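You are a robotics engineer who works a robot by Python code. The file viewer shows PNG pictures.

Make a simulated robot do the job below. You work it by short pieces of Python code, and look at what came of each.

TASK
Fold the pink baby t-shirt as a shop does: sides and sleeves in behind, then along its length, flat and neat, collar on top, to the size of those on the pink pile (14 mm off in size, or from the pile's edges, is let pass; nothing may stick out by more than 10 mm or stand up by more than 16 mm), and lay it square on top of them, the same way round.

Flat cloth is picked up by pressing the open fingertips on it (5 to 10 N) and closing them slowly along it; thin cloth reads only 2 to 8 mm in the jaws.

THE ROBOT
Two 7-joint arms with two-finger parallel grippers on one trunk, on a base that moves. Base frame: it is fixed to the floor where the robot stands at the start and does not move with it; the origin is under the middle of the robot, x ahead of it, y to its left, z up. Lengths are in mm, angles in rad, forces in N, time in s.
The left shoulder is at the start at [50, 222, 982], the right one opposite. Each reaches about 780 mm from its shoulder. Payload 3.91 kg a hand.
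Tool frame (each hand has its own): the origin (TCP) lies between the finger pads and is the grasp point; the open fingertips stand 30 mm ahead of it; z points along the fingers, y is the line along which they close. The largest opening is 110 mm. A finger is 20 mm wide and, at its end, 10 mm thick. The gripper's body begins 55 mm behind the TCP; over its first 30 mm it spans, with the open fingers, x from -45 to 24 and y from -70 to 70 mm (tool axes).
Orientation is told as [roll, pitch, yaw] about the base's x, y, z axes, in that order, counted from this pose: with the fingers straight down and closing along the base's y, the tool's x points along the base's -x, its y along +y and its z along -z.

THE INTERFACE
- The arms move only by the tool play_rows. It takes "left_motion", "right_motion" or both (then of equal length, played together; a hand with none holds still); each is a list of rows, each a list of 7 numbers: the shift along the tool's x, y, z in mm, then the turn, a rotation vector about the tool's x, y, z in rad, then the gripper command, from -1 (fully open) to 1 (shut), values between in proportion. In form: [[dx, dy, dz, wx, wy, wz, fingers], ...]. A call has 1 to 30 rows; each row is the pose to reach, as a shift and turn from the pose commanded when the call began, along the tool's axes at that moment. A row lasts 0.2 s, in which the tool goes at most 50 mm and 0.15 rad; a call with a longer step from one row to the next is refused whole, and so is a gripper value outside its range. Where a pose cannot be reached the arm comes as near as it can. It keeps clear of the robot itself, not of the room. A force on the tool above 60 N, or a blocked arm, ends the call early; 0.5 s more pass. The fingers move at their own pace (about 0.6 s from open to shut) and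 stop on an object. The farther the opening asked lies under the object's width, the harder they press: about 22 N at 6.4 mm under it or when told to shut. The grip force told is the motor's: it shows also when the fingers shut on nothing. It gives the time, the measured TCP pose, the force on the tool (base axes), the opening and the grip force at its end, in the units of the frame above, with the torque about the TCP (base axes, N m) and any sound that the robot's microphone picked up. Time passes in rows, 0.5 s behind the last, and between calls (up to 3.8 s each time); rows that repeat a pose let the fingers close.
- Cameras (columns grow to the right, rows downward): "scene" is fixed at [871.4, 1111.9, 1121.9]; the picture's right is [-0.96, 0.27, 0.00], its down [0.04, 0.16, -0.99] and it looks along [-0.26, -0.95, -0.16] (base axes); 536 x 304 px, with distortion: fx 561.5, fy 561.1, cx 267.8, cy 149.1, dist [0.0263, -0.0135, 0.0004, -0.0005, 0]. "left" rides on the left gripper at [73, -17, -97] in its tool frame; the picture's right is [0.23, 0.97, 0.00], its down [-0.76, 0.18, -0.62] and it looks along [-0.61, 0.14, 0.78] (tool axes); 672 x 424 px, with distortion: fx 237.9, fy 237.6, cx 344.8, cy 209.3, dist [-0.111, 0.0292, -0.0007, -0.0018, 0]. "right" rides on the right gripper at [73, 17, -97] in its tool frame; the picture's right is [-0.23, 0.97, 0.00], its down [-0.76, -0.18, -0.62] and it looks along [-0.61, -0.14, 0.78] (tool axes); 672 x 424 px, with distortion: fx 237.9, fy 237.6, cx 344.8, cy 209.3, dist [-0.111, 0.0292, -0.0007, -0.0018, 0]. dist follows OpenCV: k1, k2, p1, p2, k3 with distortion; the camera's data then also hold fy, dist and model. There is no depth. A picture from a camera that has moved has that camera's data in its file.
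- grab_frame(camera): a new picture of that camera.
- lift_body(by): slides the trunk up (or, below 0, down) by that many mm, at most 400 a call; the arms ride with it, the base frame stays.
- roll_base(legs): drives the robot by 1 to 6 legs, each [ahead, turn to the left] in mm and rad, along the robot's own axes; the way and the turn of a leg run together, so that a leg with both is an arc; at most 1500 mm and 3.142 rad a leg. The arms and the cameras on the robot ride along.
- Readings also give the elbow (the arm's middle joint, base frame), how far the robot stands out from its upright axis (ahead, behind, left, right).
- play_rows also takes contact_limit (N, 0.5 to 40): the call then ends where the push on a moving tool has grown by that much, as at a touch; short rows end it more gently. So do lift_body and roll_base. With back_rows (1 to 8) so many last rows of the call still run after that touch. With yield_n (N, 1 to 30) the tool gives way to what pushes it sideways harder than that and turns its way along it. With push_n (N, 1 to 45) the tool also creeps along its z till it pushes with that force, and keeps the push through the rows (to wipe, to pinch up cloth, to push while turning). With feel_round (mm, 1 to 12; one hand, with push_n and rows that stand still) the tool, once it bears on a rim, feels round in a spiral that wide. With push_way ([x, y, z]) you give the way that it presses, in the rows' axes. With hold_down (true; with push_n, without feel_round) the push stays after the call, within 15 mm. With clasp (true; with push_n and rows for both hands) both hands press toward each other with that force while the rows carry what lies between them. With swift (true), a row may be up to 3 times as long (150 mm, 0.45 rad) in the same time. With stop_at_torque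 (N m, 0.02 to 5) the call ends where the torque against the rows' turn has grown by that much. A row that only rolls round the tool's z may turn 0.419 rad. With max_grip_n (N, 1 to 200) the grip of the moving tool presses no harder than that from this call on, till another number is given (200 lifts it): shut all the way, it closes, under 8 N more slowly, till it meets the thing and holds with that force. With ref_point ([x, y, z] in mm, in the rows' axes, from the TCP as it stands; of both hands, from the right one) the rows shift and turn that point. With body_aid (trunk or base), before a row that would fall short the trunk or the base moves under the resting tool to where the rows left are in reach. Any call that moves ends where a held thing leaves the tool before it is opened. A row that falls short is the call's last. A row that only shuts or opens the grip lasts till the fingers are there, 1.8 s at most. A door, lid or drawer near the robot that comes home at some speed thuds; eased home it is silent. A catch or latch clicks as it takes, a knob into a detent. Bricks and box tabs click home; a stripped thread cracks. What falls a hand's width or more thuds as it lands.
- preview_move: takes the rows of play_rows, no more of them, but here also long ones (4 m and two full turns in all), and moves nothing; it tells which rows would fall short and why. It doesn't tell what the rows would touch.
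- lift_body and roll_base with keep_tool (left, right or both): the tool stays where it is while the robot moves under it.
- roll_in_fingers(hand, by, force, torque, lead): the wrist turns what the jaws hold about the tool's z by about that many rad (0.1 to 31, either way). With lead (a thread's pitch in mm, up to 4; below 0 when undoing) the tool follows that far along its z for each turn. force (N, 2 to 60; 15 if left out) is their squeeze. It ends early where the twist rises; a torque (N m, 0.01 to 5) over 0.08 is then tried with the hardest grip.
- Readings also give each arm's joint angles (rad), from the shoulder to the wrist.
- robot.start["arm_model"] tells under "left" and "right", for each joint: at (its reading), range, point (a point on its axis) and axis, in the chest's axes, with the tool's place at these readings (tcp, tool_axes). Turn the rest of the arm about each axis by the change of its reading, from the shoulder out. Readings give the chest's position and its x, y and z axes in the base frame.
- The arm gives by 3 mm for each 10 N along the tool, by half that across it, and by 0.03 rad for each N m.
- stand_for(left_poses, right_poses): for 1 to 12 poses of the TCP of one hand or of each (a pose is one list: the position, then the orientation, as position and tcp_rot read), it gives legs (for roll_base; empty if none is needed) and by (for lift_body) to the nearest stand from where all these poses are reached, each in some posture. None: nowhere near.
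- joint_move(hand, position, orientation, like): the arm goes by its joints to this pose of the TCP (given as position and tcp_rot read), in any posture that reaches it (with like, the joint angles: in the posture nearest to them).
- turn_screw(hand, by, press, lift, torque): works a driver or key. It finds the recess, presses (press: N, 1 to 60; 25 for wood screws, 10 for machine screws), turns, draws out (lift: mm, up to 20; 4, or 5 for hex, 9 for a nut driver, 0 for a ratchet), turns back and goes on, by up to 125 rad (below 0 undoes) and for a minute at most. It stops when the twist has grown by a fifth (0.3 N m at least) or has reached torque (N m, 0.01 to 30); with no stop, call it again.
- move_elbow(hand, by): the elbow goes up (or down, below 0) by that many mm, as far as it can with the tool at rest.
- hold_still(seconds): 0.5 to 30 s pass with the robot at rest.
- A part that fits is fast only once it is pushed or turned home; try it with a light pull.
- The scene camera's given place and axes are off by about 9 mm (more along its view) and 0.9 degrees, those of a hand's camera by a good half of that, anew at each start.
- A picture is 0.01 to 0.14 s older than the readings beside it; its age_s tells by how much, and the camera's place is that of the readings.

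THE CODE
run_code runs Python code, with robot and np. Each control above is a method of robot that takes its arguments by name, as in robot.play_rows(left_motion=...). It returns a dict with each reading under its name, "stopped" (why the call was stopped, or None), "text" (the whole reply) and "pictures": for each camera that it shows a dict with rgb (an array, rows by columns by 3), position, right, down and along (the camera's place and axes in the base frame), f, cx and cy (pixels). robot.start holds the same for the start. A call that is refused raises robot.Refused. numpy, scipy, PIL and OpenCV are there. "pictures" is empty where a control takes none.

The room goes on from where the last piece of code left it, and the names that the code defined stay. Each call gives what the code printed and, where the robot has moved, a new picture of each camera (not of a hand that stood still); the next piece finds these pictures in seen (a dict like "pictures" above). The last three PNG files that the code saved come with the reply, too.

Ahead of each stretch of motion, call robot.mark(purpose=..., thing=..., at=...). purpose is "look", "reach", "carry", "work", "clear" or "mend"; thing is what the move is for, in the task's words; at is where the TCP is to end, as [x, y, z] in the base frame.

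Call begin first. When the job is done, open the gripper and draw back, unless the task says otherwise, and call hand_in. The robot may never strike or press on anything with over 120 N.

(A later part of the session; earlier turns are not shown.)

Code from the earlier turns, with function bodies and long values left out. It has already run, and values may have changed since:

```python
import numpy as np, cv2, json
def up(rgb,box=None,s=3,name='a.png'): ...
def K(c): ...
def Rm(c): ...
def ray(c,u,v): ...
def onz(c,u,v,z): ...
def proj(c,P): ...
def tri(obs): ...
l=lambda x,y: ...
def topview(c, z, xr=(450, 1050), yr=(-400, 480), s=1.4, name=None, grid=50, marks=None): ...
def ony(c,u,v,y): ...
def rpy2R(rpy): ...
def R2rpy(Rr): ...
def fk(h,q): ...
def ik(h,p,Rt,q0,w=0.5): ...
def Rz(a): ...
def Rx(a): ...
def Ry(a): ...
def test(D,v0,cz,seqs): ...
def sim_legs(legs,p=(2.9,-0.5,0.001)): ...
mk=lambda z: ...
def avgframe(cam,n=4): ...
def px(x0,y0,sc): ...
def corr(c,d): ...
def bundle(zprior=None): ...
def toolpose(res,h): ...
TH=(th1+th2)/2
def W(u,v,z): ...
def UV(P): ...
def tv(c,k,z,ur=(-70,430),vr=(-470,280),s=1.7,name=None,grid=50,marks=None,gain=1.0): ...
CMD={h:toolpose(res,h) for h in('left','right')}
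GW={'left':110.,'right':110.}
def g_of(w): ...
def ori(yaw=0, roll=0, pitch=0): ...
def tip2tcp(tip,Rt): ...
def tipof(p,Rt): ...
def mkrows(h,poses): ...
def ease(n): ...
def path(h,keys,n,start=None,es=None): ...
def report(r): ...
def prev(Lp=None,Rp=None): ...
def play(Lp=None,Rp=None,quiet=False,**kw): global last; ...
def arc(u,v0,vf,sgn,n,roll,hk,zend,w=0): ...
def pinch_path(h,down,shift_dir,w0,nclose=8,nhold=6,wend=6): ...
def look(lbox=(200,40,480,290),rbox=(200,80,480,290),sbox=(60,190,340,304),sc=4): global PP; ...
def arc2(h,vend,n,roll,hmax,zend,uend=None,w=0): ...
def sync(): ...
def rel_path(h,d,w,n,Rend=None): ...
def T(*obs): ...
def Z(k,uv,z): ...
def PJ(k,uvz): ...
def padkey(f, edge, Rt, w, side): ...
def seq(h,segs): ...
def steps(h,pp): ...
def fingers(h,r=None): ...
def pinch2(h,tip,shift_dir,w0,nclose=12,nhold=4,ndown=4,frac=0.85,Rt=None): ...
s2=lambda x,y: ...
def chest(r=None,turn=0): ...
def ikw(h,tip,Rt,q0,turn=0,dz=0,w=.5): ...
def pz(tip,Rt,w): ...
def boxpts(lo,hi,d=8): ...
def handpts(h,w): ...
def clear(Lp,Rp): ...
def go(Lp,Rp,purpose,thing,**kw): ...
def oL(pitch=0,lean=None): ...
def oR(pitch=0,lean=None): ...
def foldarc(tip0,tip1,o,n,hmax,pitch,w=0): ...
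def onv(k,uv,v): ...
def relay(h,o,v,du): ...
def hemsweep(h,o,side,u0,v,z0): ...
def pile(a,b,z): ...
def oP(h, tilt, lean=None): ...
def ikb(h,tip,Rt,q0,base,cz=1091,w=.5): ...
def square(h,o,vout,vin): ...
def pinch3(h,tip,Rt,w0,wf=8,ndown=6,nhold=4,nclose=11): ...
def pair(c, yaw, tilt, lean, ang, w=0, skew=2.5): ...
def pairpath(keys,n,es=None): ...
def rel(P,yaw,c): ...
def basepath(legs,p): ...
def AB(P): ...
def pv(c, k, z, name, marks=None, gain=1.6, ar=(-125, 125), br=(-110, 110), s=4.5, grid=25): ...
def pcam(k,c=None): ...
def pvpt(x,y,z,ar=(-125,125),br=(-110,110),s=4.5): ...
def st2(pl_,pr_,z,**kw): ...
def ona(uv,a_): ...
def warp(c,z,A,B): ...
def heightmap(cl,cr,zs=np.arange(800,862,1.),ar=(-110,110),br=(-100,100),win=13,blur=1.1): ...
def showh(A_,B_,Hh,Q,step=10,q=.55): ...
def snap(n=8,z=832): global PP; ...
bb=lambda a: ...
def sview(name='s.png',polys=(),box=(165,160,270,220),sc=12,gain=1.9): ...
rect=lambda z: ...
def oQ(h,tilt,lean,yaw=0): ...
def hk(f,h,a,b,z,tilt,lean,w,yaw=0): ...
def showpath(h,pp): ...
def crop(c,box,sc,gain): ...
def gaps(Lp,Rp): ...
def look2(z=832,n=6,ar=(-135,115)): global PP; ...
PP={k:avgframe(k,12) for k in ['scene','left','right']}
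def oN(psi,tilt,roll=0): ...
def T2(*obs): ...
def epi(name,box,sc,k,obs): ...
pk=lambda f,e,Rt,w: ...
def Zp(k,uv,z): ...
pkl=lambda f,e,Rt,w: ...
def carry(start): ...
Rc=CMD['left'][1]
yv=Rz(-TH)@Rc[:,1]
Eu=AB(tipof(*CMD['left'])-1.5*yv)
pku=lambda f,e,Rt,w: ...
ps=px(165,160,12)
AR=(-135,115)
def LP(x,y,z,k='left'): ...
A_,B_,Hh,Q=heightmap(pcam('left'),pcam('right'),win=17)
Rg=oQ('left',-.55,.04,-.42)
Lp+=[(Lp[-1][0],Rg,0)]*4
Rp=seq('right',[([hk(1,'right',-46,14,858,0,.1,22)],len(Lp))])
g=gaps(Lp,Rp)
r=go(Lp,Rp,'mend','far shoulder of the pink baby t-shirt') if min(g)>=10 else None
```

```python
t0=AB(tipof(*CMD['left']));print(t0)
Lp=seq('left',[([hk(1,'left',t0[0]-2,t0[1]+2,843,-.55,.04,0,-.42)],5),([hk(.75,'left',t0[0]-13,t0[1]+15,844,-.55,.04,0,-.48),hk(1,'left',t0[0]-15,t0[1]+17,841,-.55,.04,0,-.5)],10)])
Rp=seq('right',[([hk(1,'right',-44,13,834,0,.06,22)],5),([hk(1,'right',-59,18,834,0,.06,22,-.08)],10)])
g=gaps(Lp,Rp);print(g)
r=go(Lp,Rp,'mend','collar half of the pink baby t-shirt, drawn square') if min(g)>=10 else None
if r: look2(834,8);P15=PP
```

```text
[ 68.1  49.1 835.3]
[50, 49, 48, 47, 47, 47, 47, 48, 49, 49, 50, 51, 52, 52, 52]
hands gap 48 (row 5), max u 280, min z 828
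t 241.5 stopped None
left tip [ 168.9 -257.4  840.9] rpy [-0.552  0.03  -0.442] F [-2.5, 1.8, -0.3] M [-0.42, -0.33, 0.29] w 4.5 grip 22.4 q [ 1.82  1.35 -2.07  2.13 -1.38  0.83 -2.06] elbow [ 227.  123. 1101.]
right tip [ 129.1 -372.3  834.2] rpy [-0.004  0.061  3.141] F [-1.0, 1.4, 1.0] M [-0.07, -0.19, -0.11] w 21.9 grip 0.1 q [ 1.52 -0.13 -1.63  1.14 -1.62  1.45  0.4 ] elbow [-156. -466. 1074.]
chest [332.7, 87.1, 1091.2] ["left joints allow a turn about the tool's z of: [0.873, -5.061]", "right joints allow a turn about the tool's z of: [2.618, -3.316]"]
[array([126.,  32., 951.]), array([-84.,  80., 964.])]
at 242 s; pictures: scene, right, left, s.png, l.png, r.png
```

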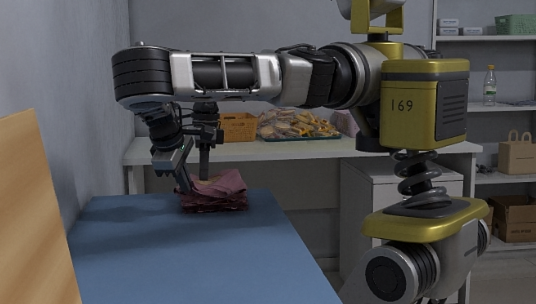

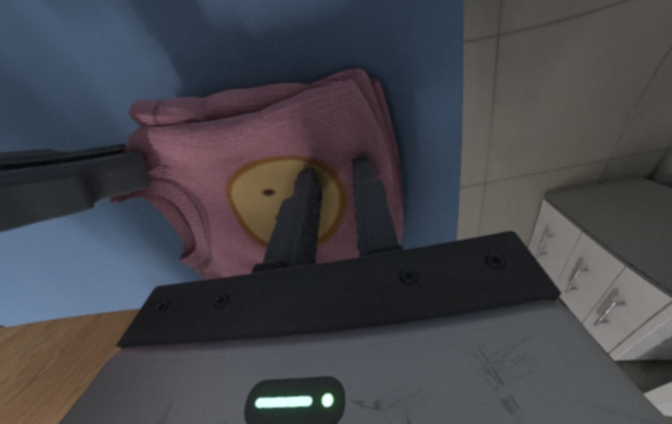

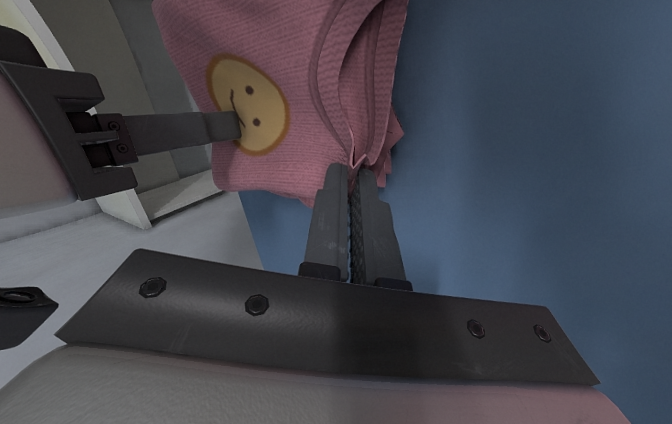

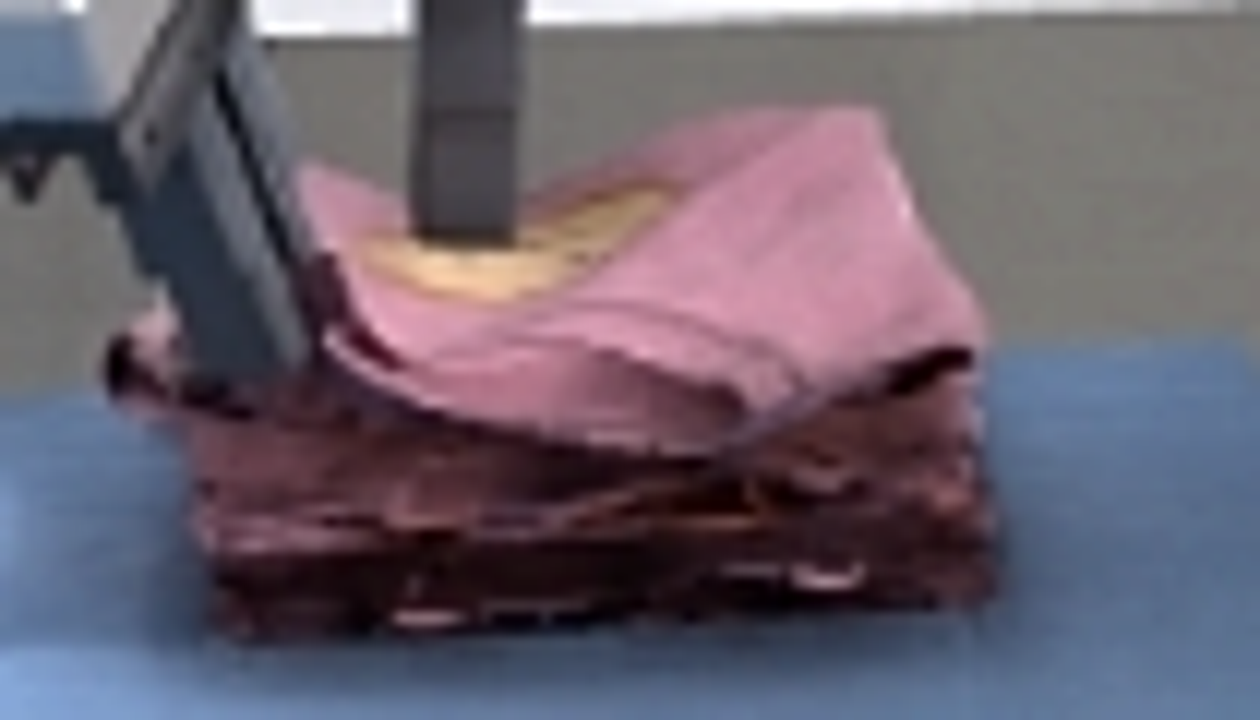

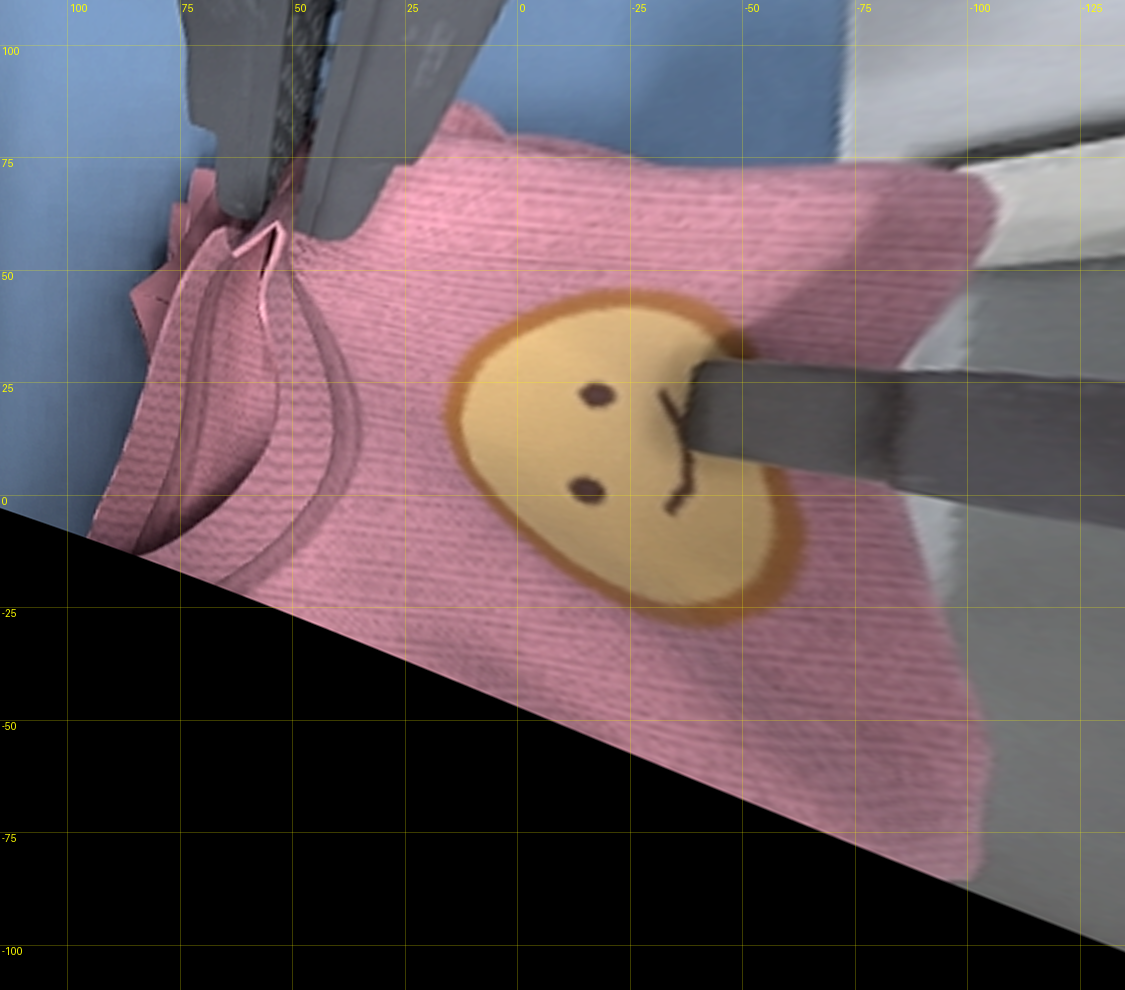

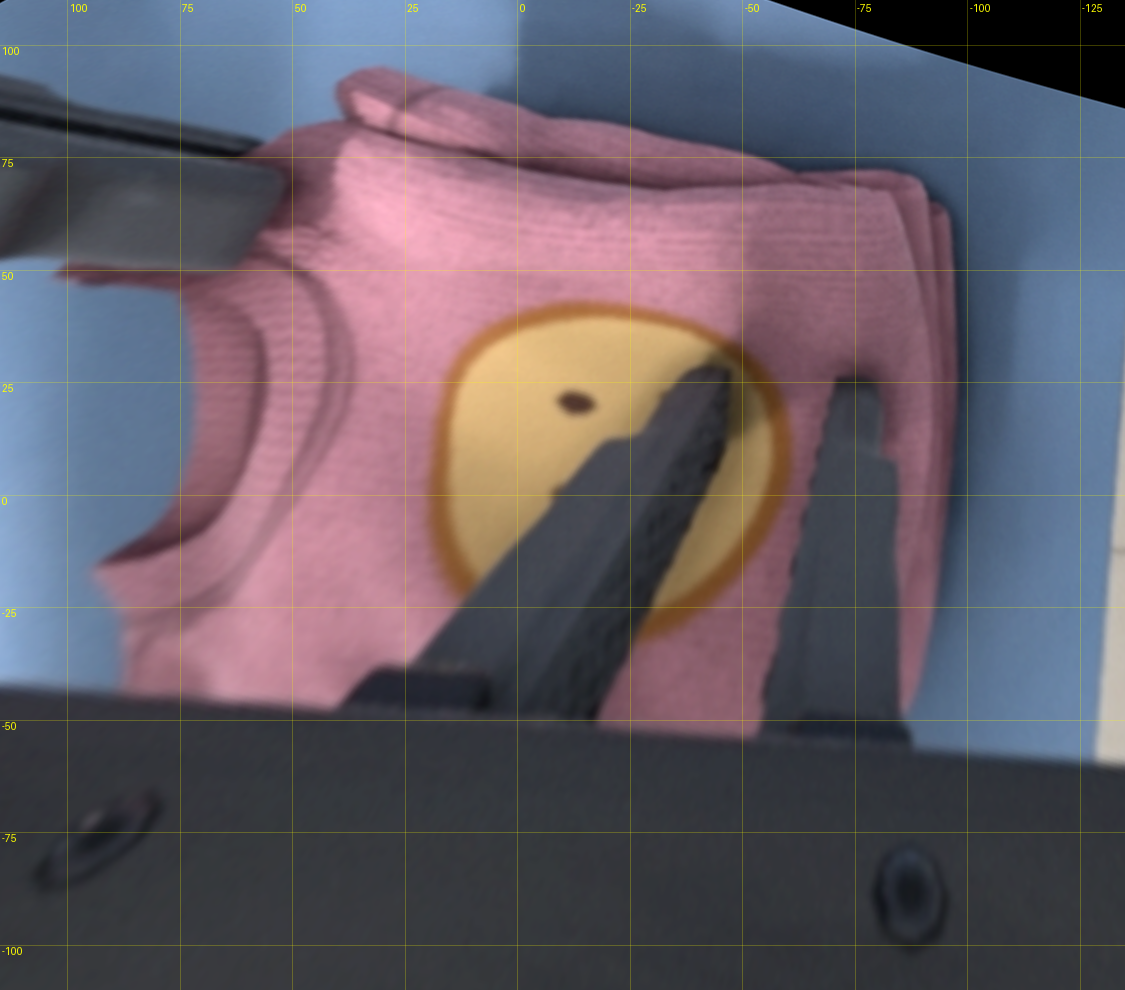

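```python
print('hem',T2(('right',LP(375,70,834,'right')),('scene',ps(108,375))),'near collar',T2(('right',LP(92,572,834,'right')),('scene',ps(722,452))))
for tl,ln in((.25,.1),(.25,.25),(.4,.15),(.4,.3),(.15,.1),(.1,.2)):
    Lp=seq('left',[([hk(1,'left',48,56,870,-.6,.04,0,-.45)],14)]);Lp+=[Lp[-1]]*10
    Rp=seq('right',[([hk(.2,'right',-60,22,860,0,.08,20,-.08),hk(.55,'right',-48,85,866,tl/2,ln,12,-.1),hk(.8,'right',-8,112,852,tl,ln,6,-.15),hk(1,'right',20,112,836,tl,ln,6,-.15)],14),
       ([hk(.3,'right',21,108,825,tl,ln,6,-.15),hk(1,'right',27,82,825,tl,ln,6,-.05)],10)])
    print(tl,ln,min(gaps(Lp,Rp)),robot.preview_move(left_motion=mkrows('left',Lp),right_motion=mkrows('right',Rp))['text'][:260])
```

```text
hem ([35.9, 95.6, 829.3], [[-0.9, -1.2], [0.3, -0.0]]) near collar ([101.1, -15.7, 825.9], [[-1.8, -6.6], [2.2, -1.7]])
0.25 0.1 0 right hand would fall short: row 8, 9, 10, 11, 12, 13, 14, 15, 16, 17, 18, 19, 20, 21, 22 (row 8: joint 2 at its end (1 is at the shoulder); short by 5.0 mm and 0.017 rad; another posture of the arm reaches the last pose; with body_aid the robot looks for a pl
0.25 0.25 0 every row is in reach
0.4 0.15 3 right hand would fall short: row 9, 10, 11, 12, 13, 14, 15, 16, 17, 18 (row 9: joint 2 at its end (1 is at the shoulder); short by 4.0 mm and 0.017 rad; another posture of the arm reaches the last pose; with body_aid the robot looks for a place from which the 
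0.4 0.3 4 every row is in reach
0.15 0.1 0 right hand would fall short: row 8, 9, 10, 11, 12, 13, 14, 15, 16, 17, 18, 19, 20, 21, 22, 23, 24 (row 8: joint 2 at its end (1 is at the shoulder); short by 7.0 mm and 0.017 rad; no clear posture reaches the last pose from here; it does with the base 100.0 mm
0.1 0.2 0 right hand would fall short: row 10, 11, 12, 13, 14, 15, 16, 17, 18, 19 (row 10: joint 2 at its end (1 is at the shoulder); short by 15.0 mm and 0.017 rad; another posture of the arm reaches the last pose; with body_aid the robot looks for a place from which t
at 242 s; pictures: scene
```

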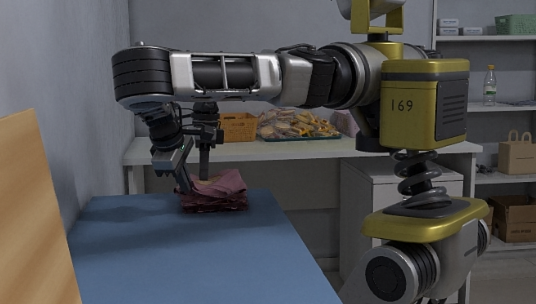

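```python
Lp=seq('left',[([hk(.25,'left',52,64,838,-.55,.04,0,-.48),hk(1,'left',57,45,838,-.55,.04,0,-.4)],8),
   ([hk(.33,'left',52,46,864,-.6,.04,0,-.42),hk(.66,'left',45,61,871,-.62,.04,0,-.47),hk(.82,'left',47,64,861,-.62,.04,0,-.47),hk(1,'left',51,64,846,-.62,.04,0,-.47)],14)])
Rp=seq('right',[([hk(1,'right',-60,17,856,0.03,.08,22,-.08)],4),([hk(1,'right',-62,14,866,.1,.1,22,-.05)],18)])
g=gaps(Lp,Rp);print(g)
r=go(Lp,Rp,'mend','hem flap and collar half of the pink baby t-shirt') if min(g)>=10 else None
if r: look2(832,8);P16=PP
```

```text
[53, 53, 53, 53, 52, 52, 52, 53, 53, 54, 55, 57, 58, 59, 60, 62, 65, 66, 68, 69, 71, 71]
hands gap 52 (row 6), max u 279, min z 830
t 246.3 stopped None
left tip [ 167.1 -259.4  846.1] rpy [-0.618  0.03  -0.415] F [-0.2, -0.2, 0.1] M [-0.17, -0.22, 0.15] w 4.5 grip 21.8 q [ 1.83  1.4  -2.09  2.15 -1.36  0.76 -2.08] elbow [ 223.  135. 1099.]
right tip [ 125.6 -375.5  865.4] rpy [-0.103  0.098 -3.13 ] F [0.6, 2.6, -0.2] M [-0.25, -0.1, -0.15] w 21.9 grip 0.1 q [ 1.53 -0.06 -1.55  1.19 -1.55  1.45  0.35] elbow [-171. -484. 1081.]
chest [332.8, 87.0, 1091.4] ["left joints allow a turn about the tool's z of: [0.873, -5.061]", "right joints allow a turn about the tool's z of: [2.618, -3.316]"]
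[array([129.,  31., 953.]), array([-98.,  71., 995.])]
at 247 s; pictures: scene, right, left, s.png, l.png, r.png
```

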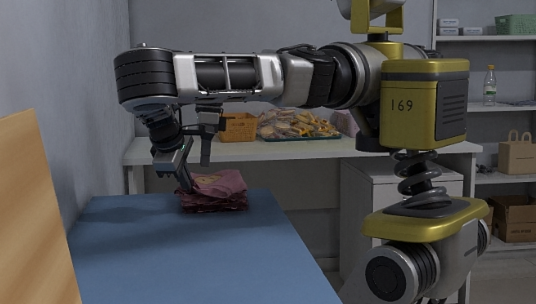

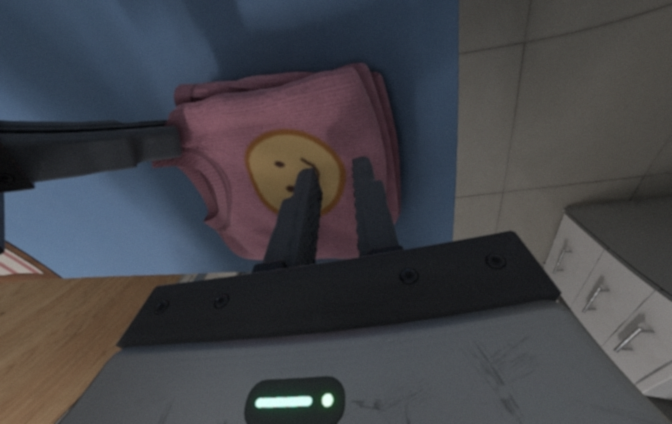

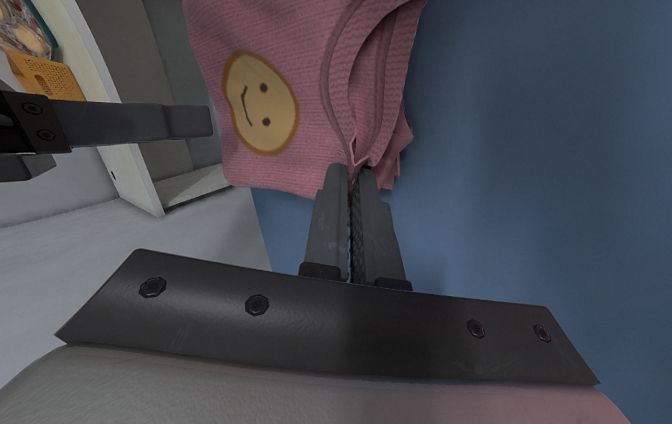

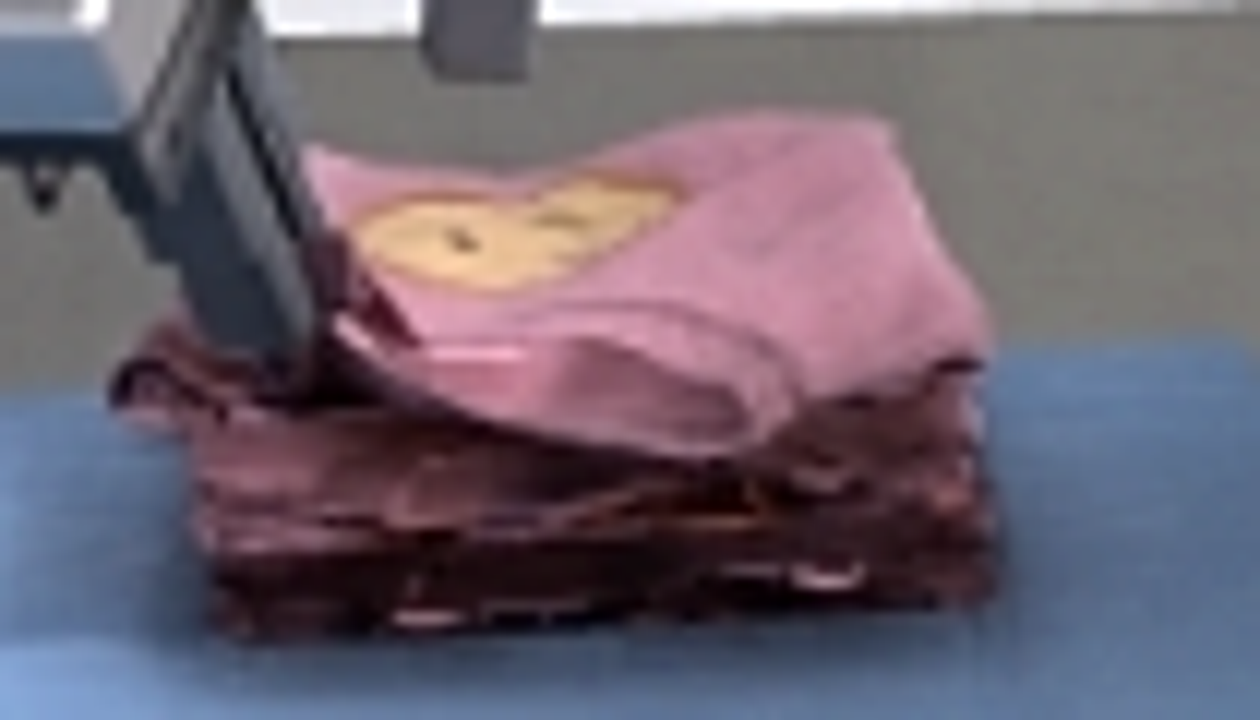

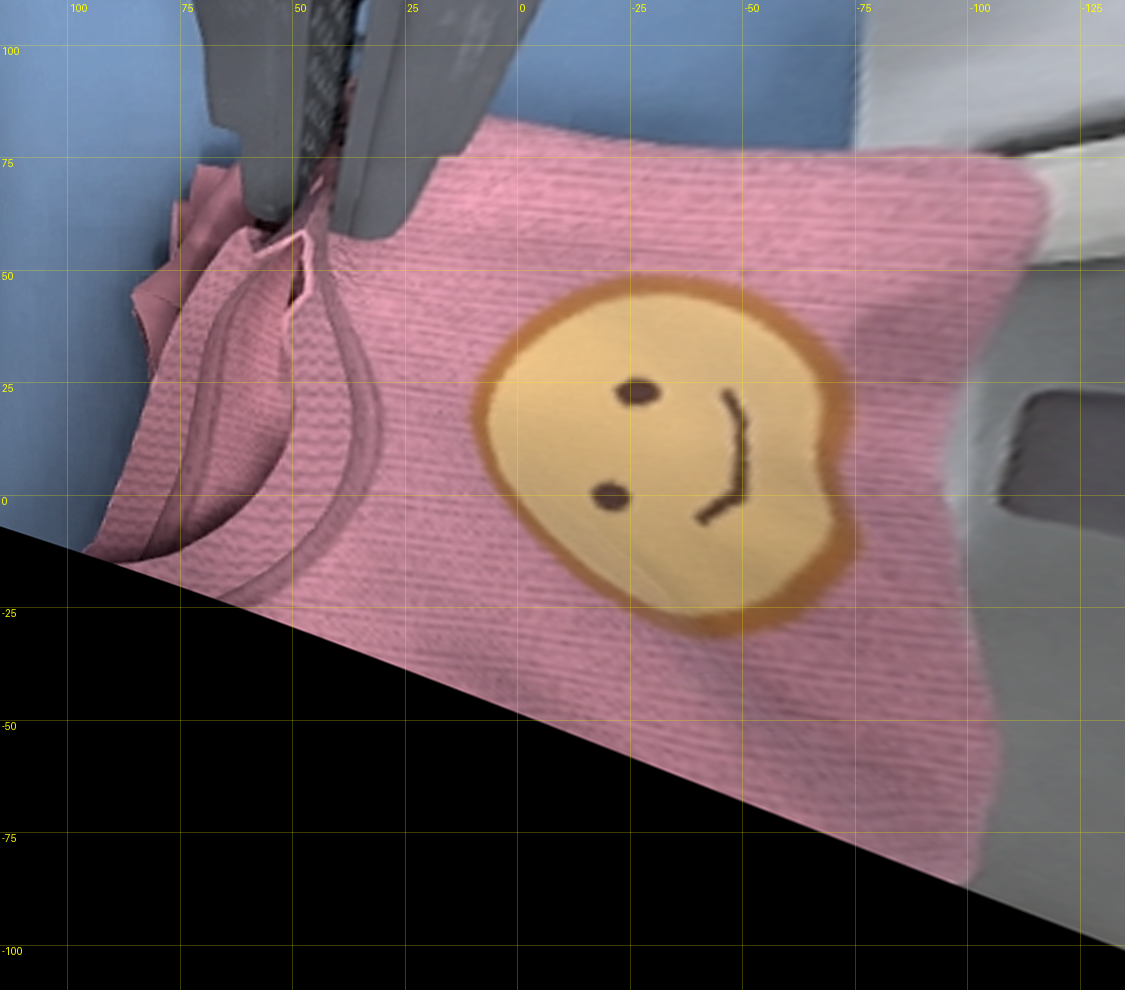

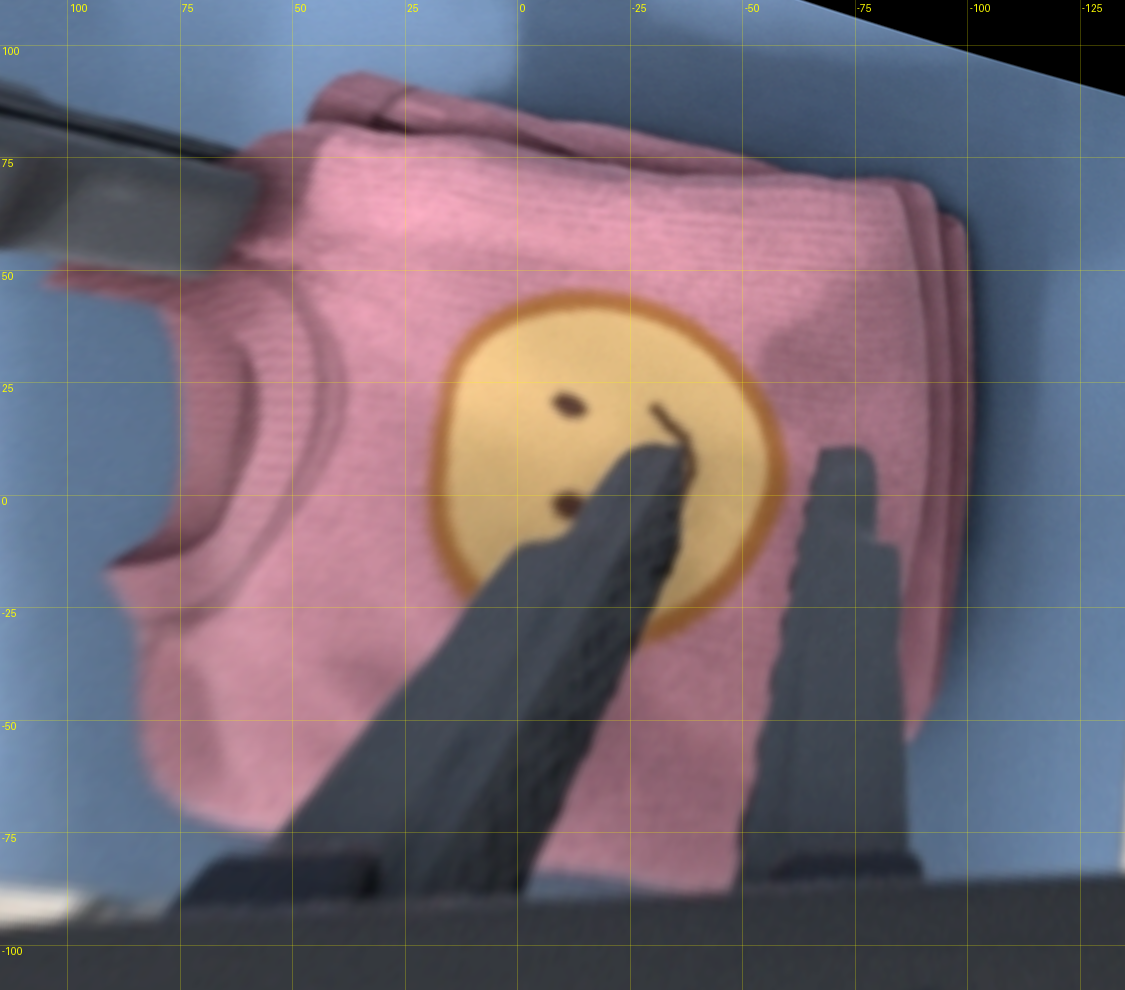

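```python
GW['left']=5
Rc=CMD['left'][1];yv=Rz(-TH)@Rc[:,1];Eu=AB(tipof(*CMD['left'])-2.2*yv);print(Eu)
Lp=seq('left',[([pku(1,Eu+[3,1,-2],oQ('left',-.5,.06,-.45),30)],5),
   ([pku(.3,Eu+[7,3,22],oQ('left',-.42,.08,-.4),30),hk(.7,'left',42,104,872,-.2,.2,22,-.25),hk(1,'left',20,118,856,-.1,.25,20,-.18)],16)])
Rp=seq('right',[([hk(.6,'right',-36,-8,858,0.03,.08,24,-.05),hk(1,'right',-30,-16,833.5,0,.06,26,-.05)],9),([hk(1,'right',-47,-17,833.5,0,.06,26,-.05)],7),([hk(1,'right',-48,-20,866,.08,.18,26,-.05)],5)])
g=gaps(Lp,Rp);print(g)
r=go(Lp,Rp,'work','top of the pink baby t-shirt, stroked flat') if min(g)>=10 else None
if r: look2(834,8);P17=PP
```

```text
[ 49.4  63.2 847.3]
[70, 67, 63, 58, 55, 54, 55, 55, 55, 54, 55, 57, 64, 62, 55, 49, 49, 55, 64, 64, 64]
hands gap 49 (row 17), max u 328, min z 823
t 251.2 stopped None
left tip [ 223.5 -286.7  855.7] rpy [-0.107  0.248 -0.134] F [-2.4, 0.6, -0.9] M [-0.3, -0.24, 0.17] w 21.4 grip 0.0 q [ 1.87  0.94 -2.06  1.65 -1.13  1.26 -1.81] elbow [ 248.    8. 1138.]
right tip [  91.1 -364.2  865.8] rpy [-0.08   0.176 -3.13 ] F [-1.0, 1.5, 0.0] M [-0.09, -0.15, -0.13] w 25.0 grip 0.1 q [ 1.54  0.09 -1.56  1.52 -1.62  1.38  0.52] elbow [-204. -514. 1081.]
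chest [332.8, 87.1, 1090.5] ["left joints allow a turn about the tool's z of: [1.222, -4.887]", "right joints allow a turn about the tool's z of: [2.443, -3.491]"]
[array([ 22.,  80., 987.]), array([ -81.,   28., 1000.])]
at 251 s; pictures: scene, right, left, s.png, l.png, r.png
```

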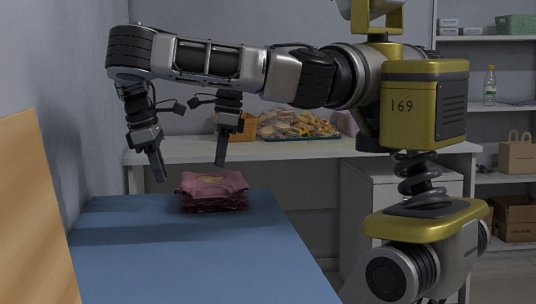

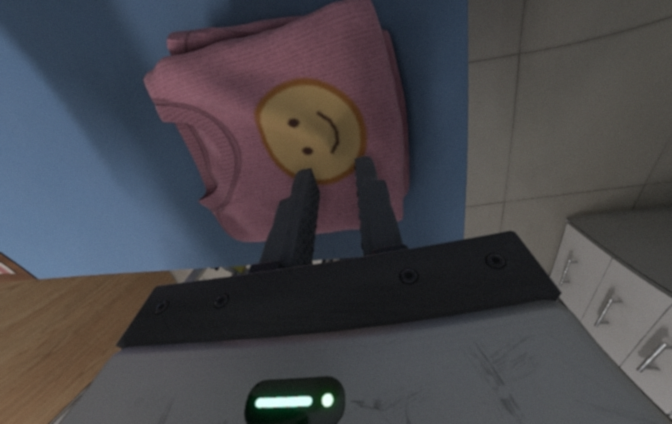

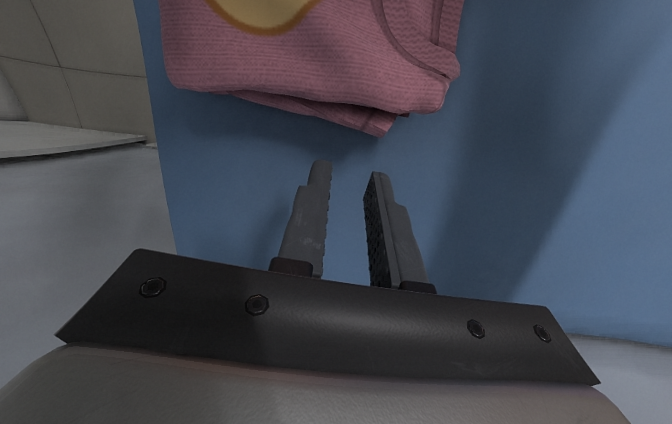

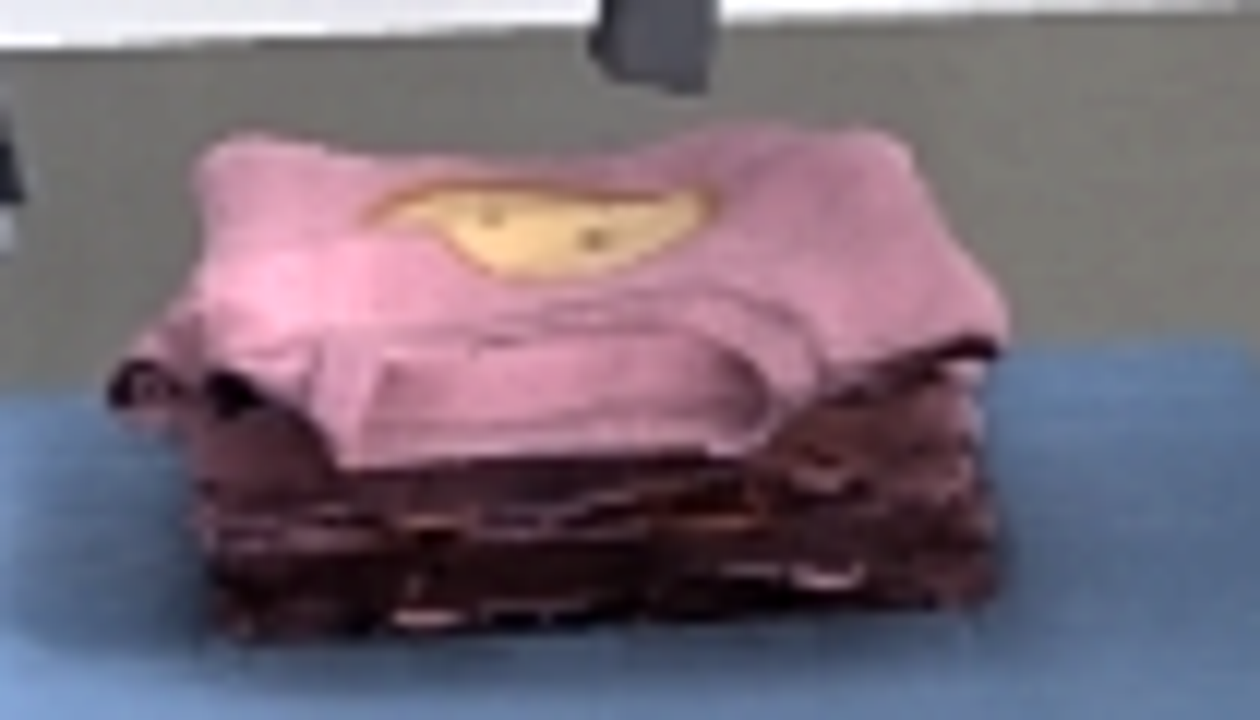

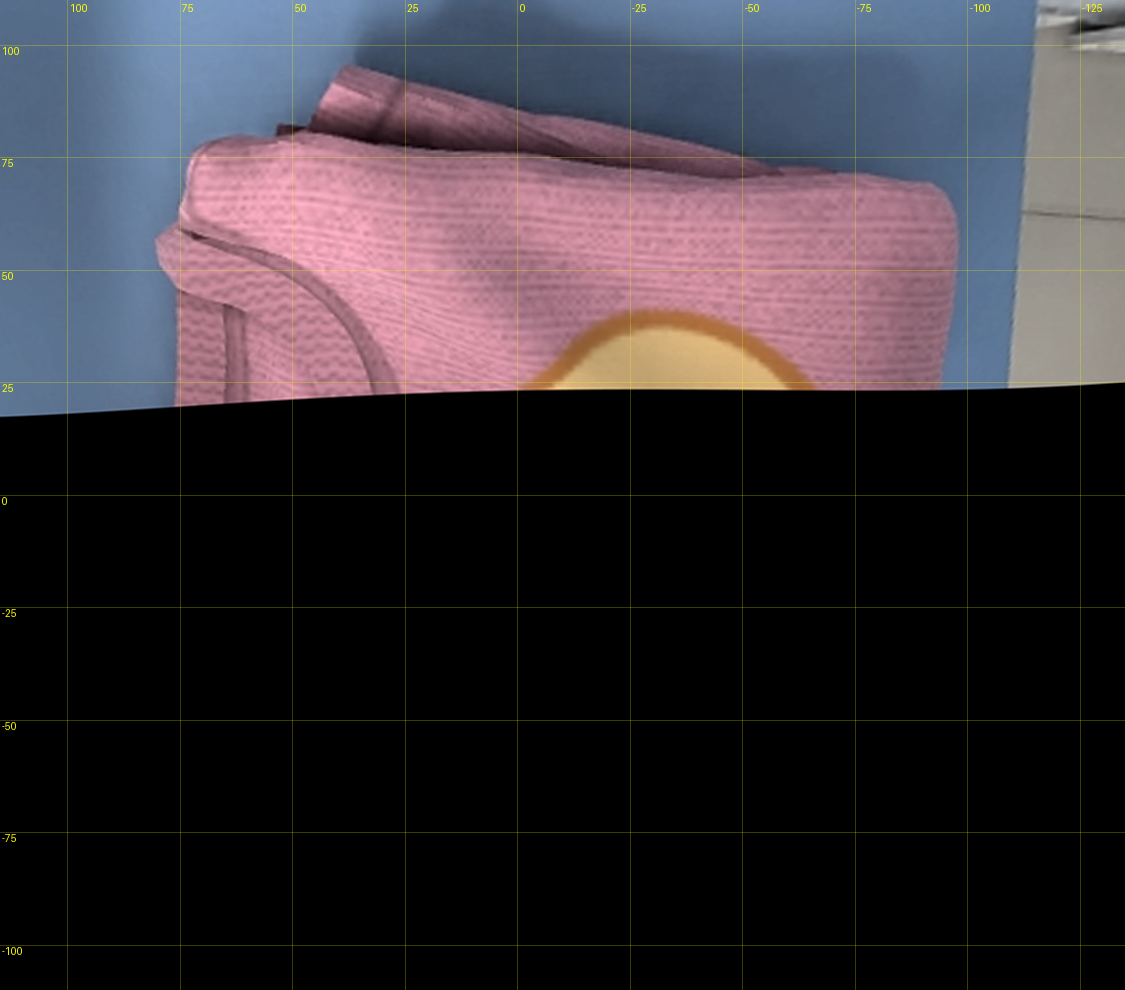

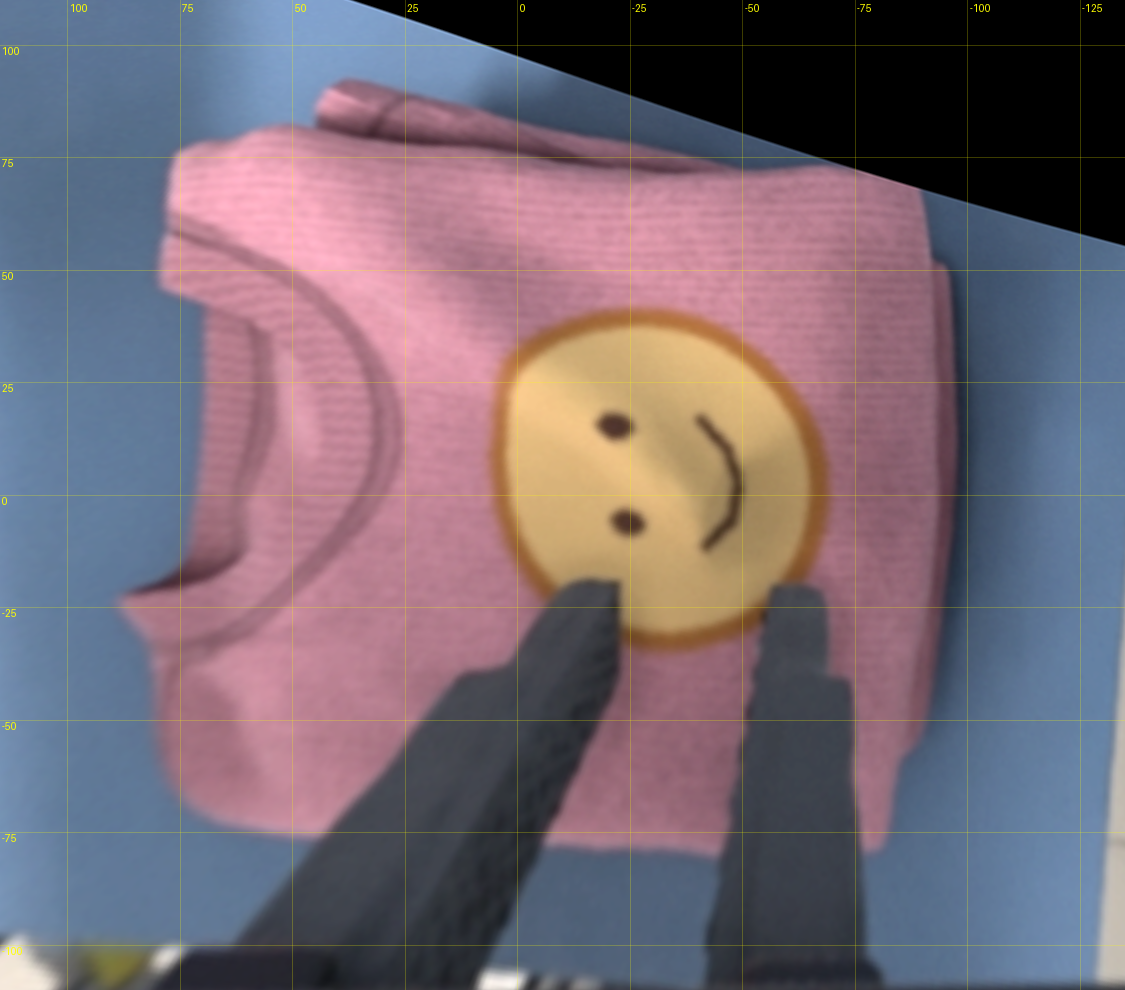

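```python
for nm,r_,s_ in (('far collar pt',None,(343,467)),('near collar pt',(118,600),(745,452))):
    print(nm,T2(('right',LP(*r_,834,'right')) if r_ else ('left',LP(157,240,834)),('scene',ps(*s_))))
def lk(f,a,b,z,ln,yaw,w=20):  # leading corner of the left fingertips at (b,z)
    return hk(f,'left',a,b+10*np.cos(ln),z-10*np.sin(ln),0,ln,w,yaw)
Lp=seq('left',[([lk(.55,15,104,827,.32,-.18),lk(1,15,97,820,.35,-.16)],5),([lk(.42,16,81,821,.35,-.05),lk(.75,18,70,824,.35,.05),lk(1,19,63.5,827,.35,.08)],11),
  ([lk(.5,19,80,831,.33,.03),lk(.8,19,97,838,.3,-.05),lk(1,19,102,856,.26,-.08)],11)])
showpath('L',Lp[4:24:2]);g=gaps(Lp,[CMD['right']+(26,)]*len(Lp));print(g)
r=go(Lp,None,'work','hem corner of the pink baby t-shirt, tucked in') if min(g)>=10 else None
if r: look2(832,8);P18=PP
```

```text
far collar pt ([85.0, 55.8, 820.8], [[-0.5, 2.0], [0.5, -0.1]])
near collar pt ([97.7, -20.8, 823.1], [[-1.4, -5.8], [2.4, -1.0]])
L w 20 a 23..36 b 99..119 z 813 | a -6..7 b 94..114 z 813
L w 20 a 24..36 b 95..115 z 813 | a -6..6 b 91..111 z 813
L w 20 a 25..36 b 86..106 z 814 | a -5..6 b 84..103 z 814
L w 20 a 27..37 b 76..95 z 815 | a -3..7 b 76..94 z 815
L w 20 a 28..39 b 67..86 z 818 | a -2..9 b 69..88 z 818
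L w 20 a 28..40 b 62..82 z 820 | a -2..10 b 65..84 z 820
L w 20 a 28..40 b 62..82 z 820 | a -2..10 b 65..84 z 820
L w 20 a 28..40 b 67..86 z 821 | a -2..10 b 69..88 z 821
L w 20 a 29..39 b 76..96 z 824 | a -1..9 b 78..97 z 824
L w 20 a 29..39 b 92..112 z 829 | a -1..9 b 92..111 z 829
[61, 52, 47, 47, 46, 46, 44, 43, 41, 39, 37, 36, 35, 35, 34, 34, 34, 34, 35, 35, 35, 36, 39, 41, 41, 42, 42]
hands gap 35 (row 16), max u 338, min z 813
t 256.9 stopped None
left tip [ 217.4 -287.6  853.5] rpy [-0.002  0.26  -0.008] F [-0.4, 1.8, 1.4] M [-0.47, -0.24, 0.07] w 20.5 grip 0.1 q [ 1.87  0.88 -2.08  1.62 -1.12  1.31 -1.68] elbow [ 248.  -10. 1142.]
right tip [  91.  -364.3  865.7] rpy [-0.08   0.176 -3.13 ] F [-0.3, 1.4, -0.1] M [-0.08, -0.04, -0.13] w 25.0 grip 0.0 q [ 1.54  0.09 -1.56  1.52 -1.62  1.38  0.52] elbow [-204. -514. 1081.]
chest [332.8, 87.1, 1090.8] ["left joints allow a turn about the tool's z of: [1.396, -4.712]"]
[array([  5.,  74., 984.]), array([ -81.,   28., 1000.])]
at 257 s; pictures: scene, left, s.png, l.png, r.png
```

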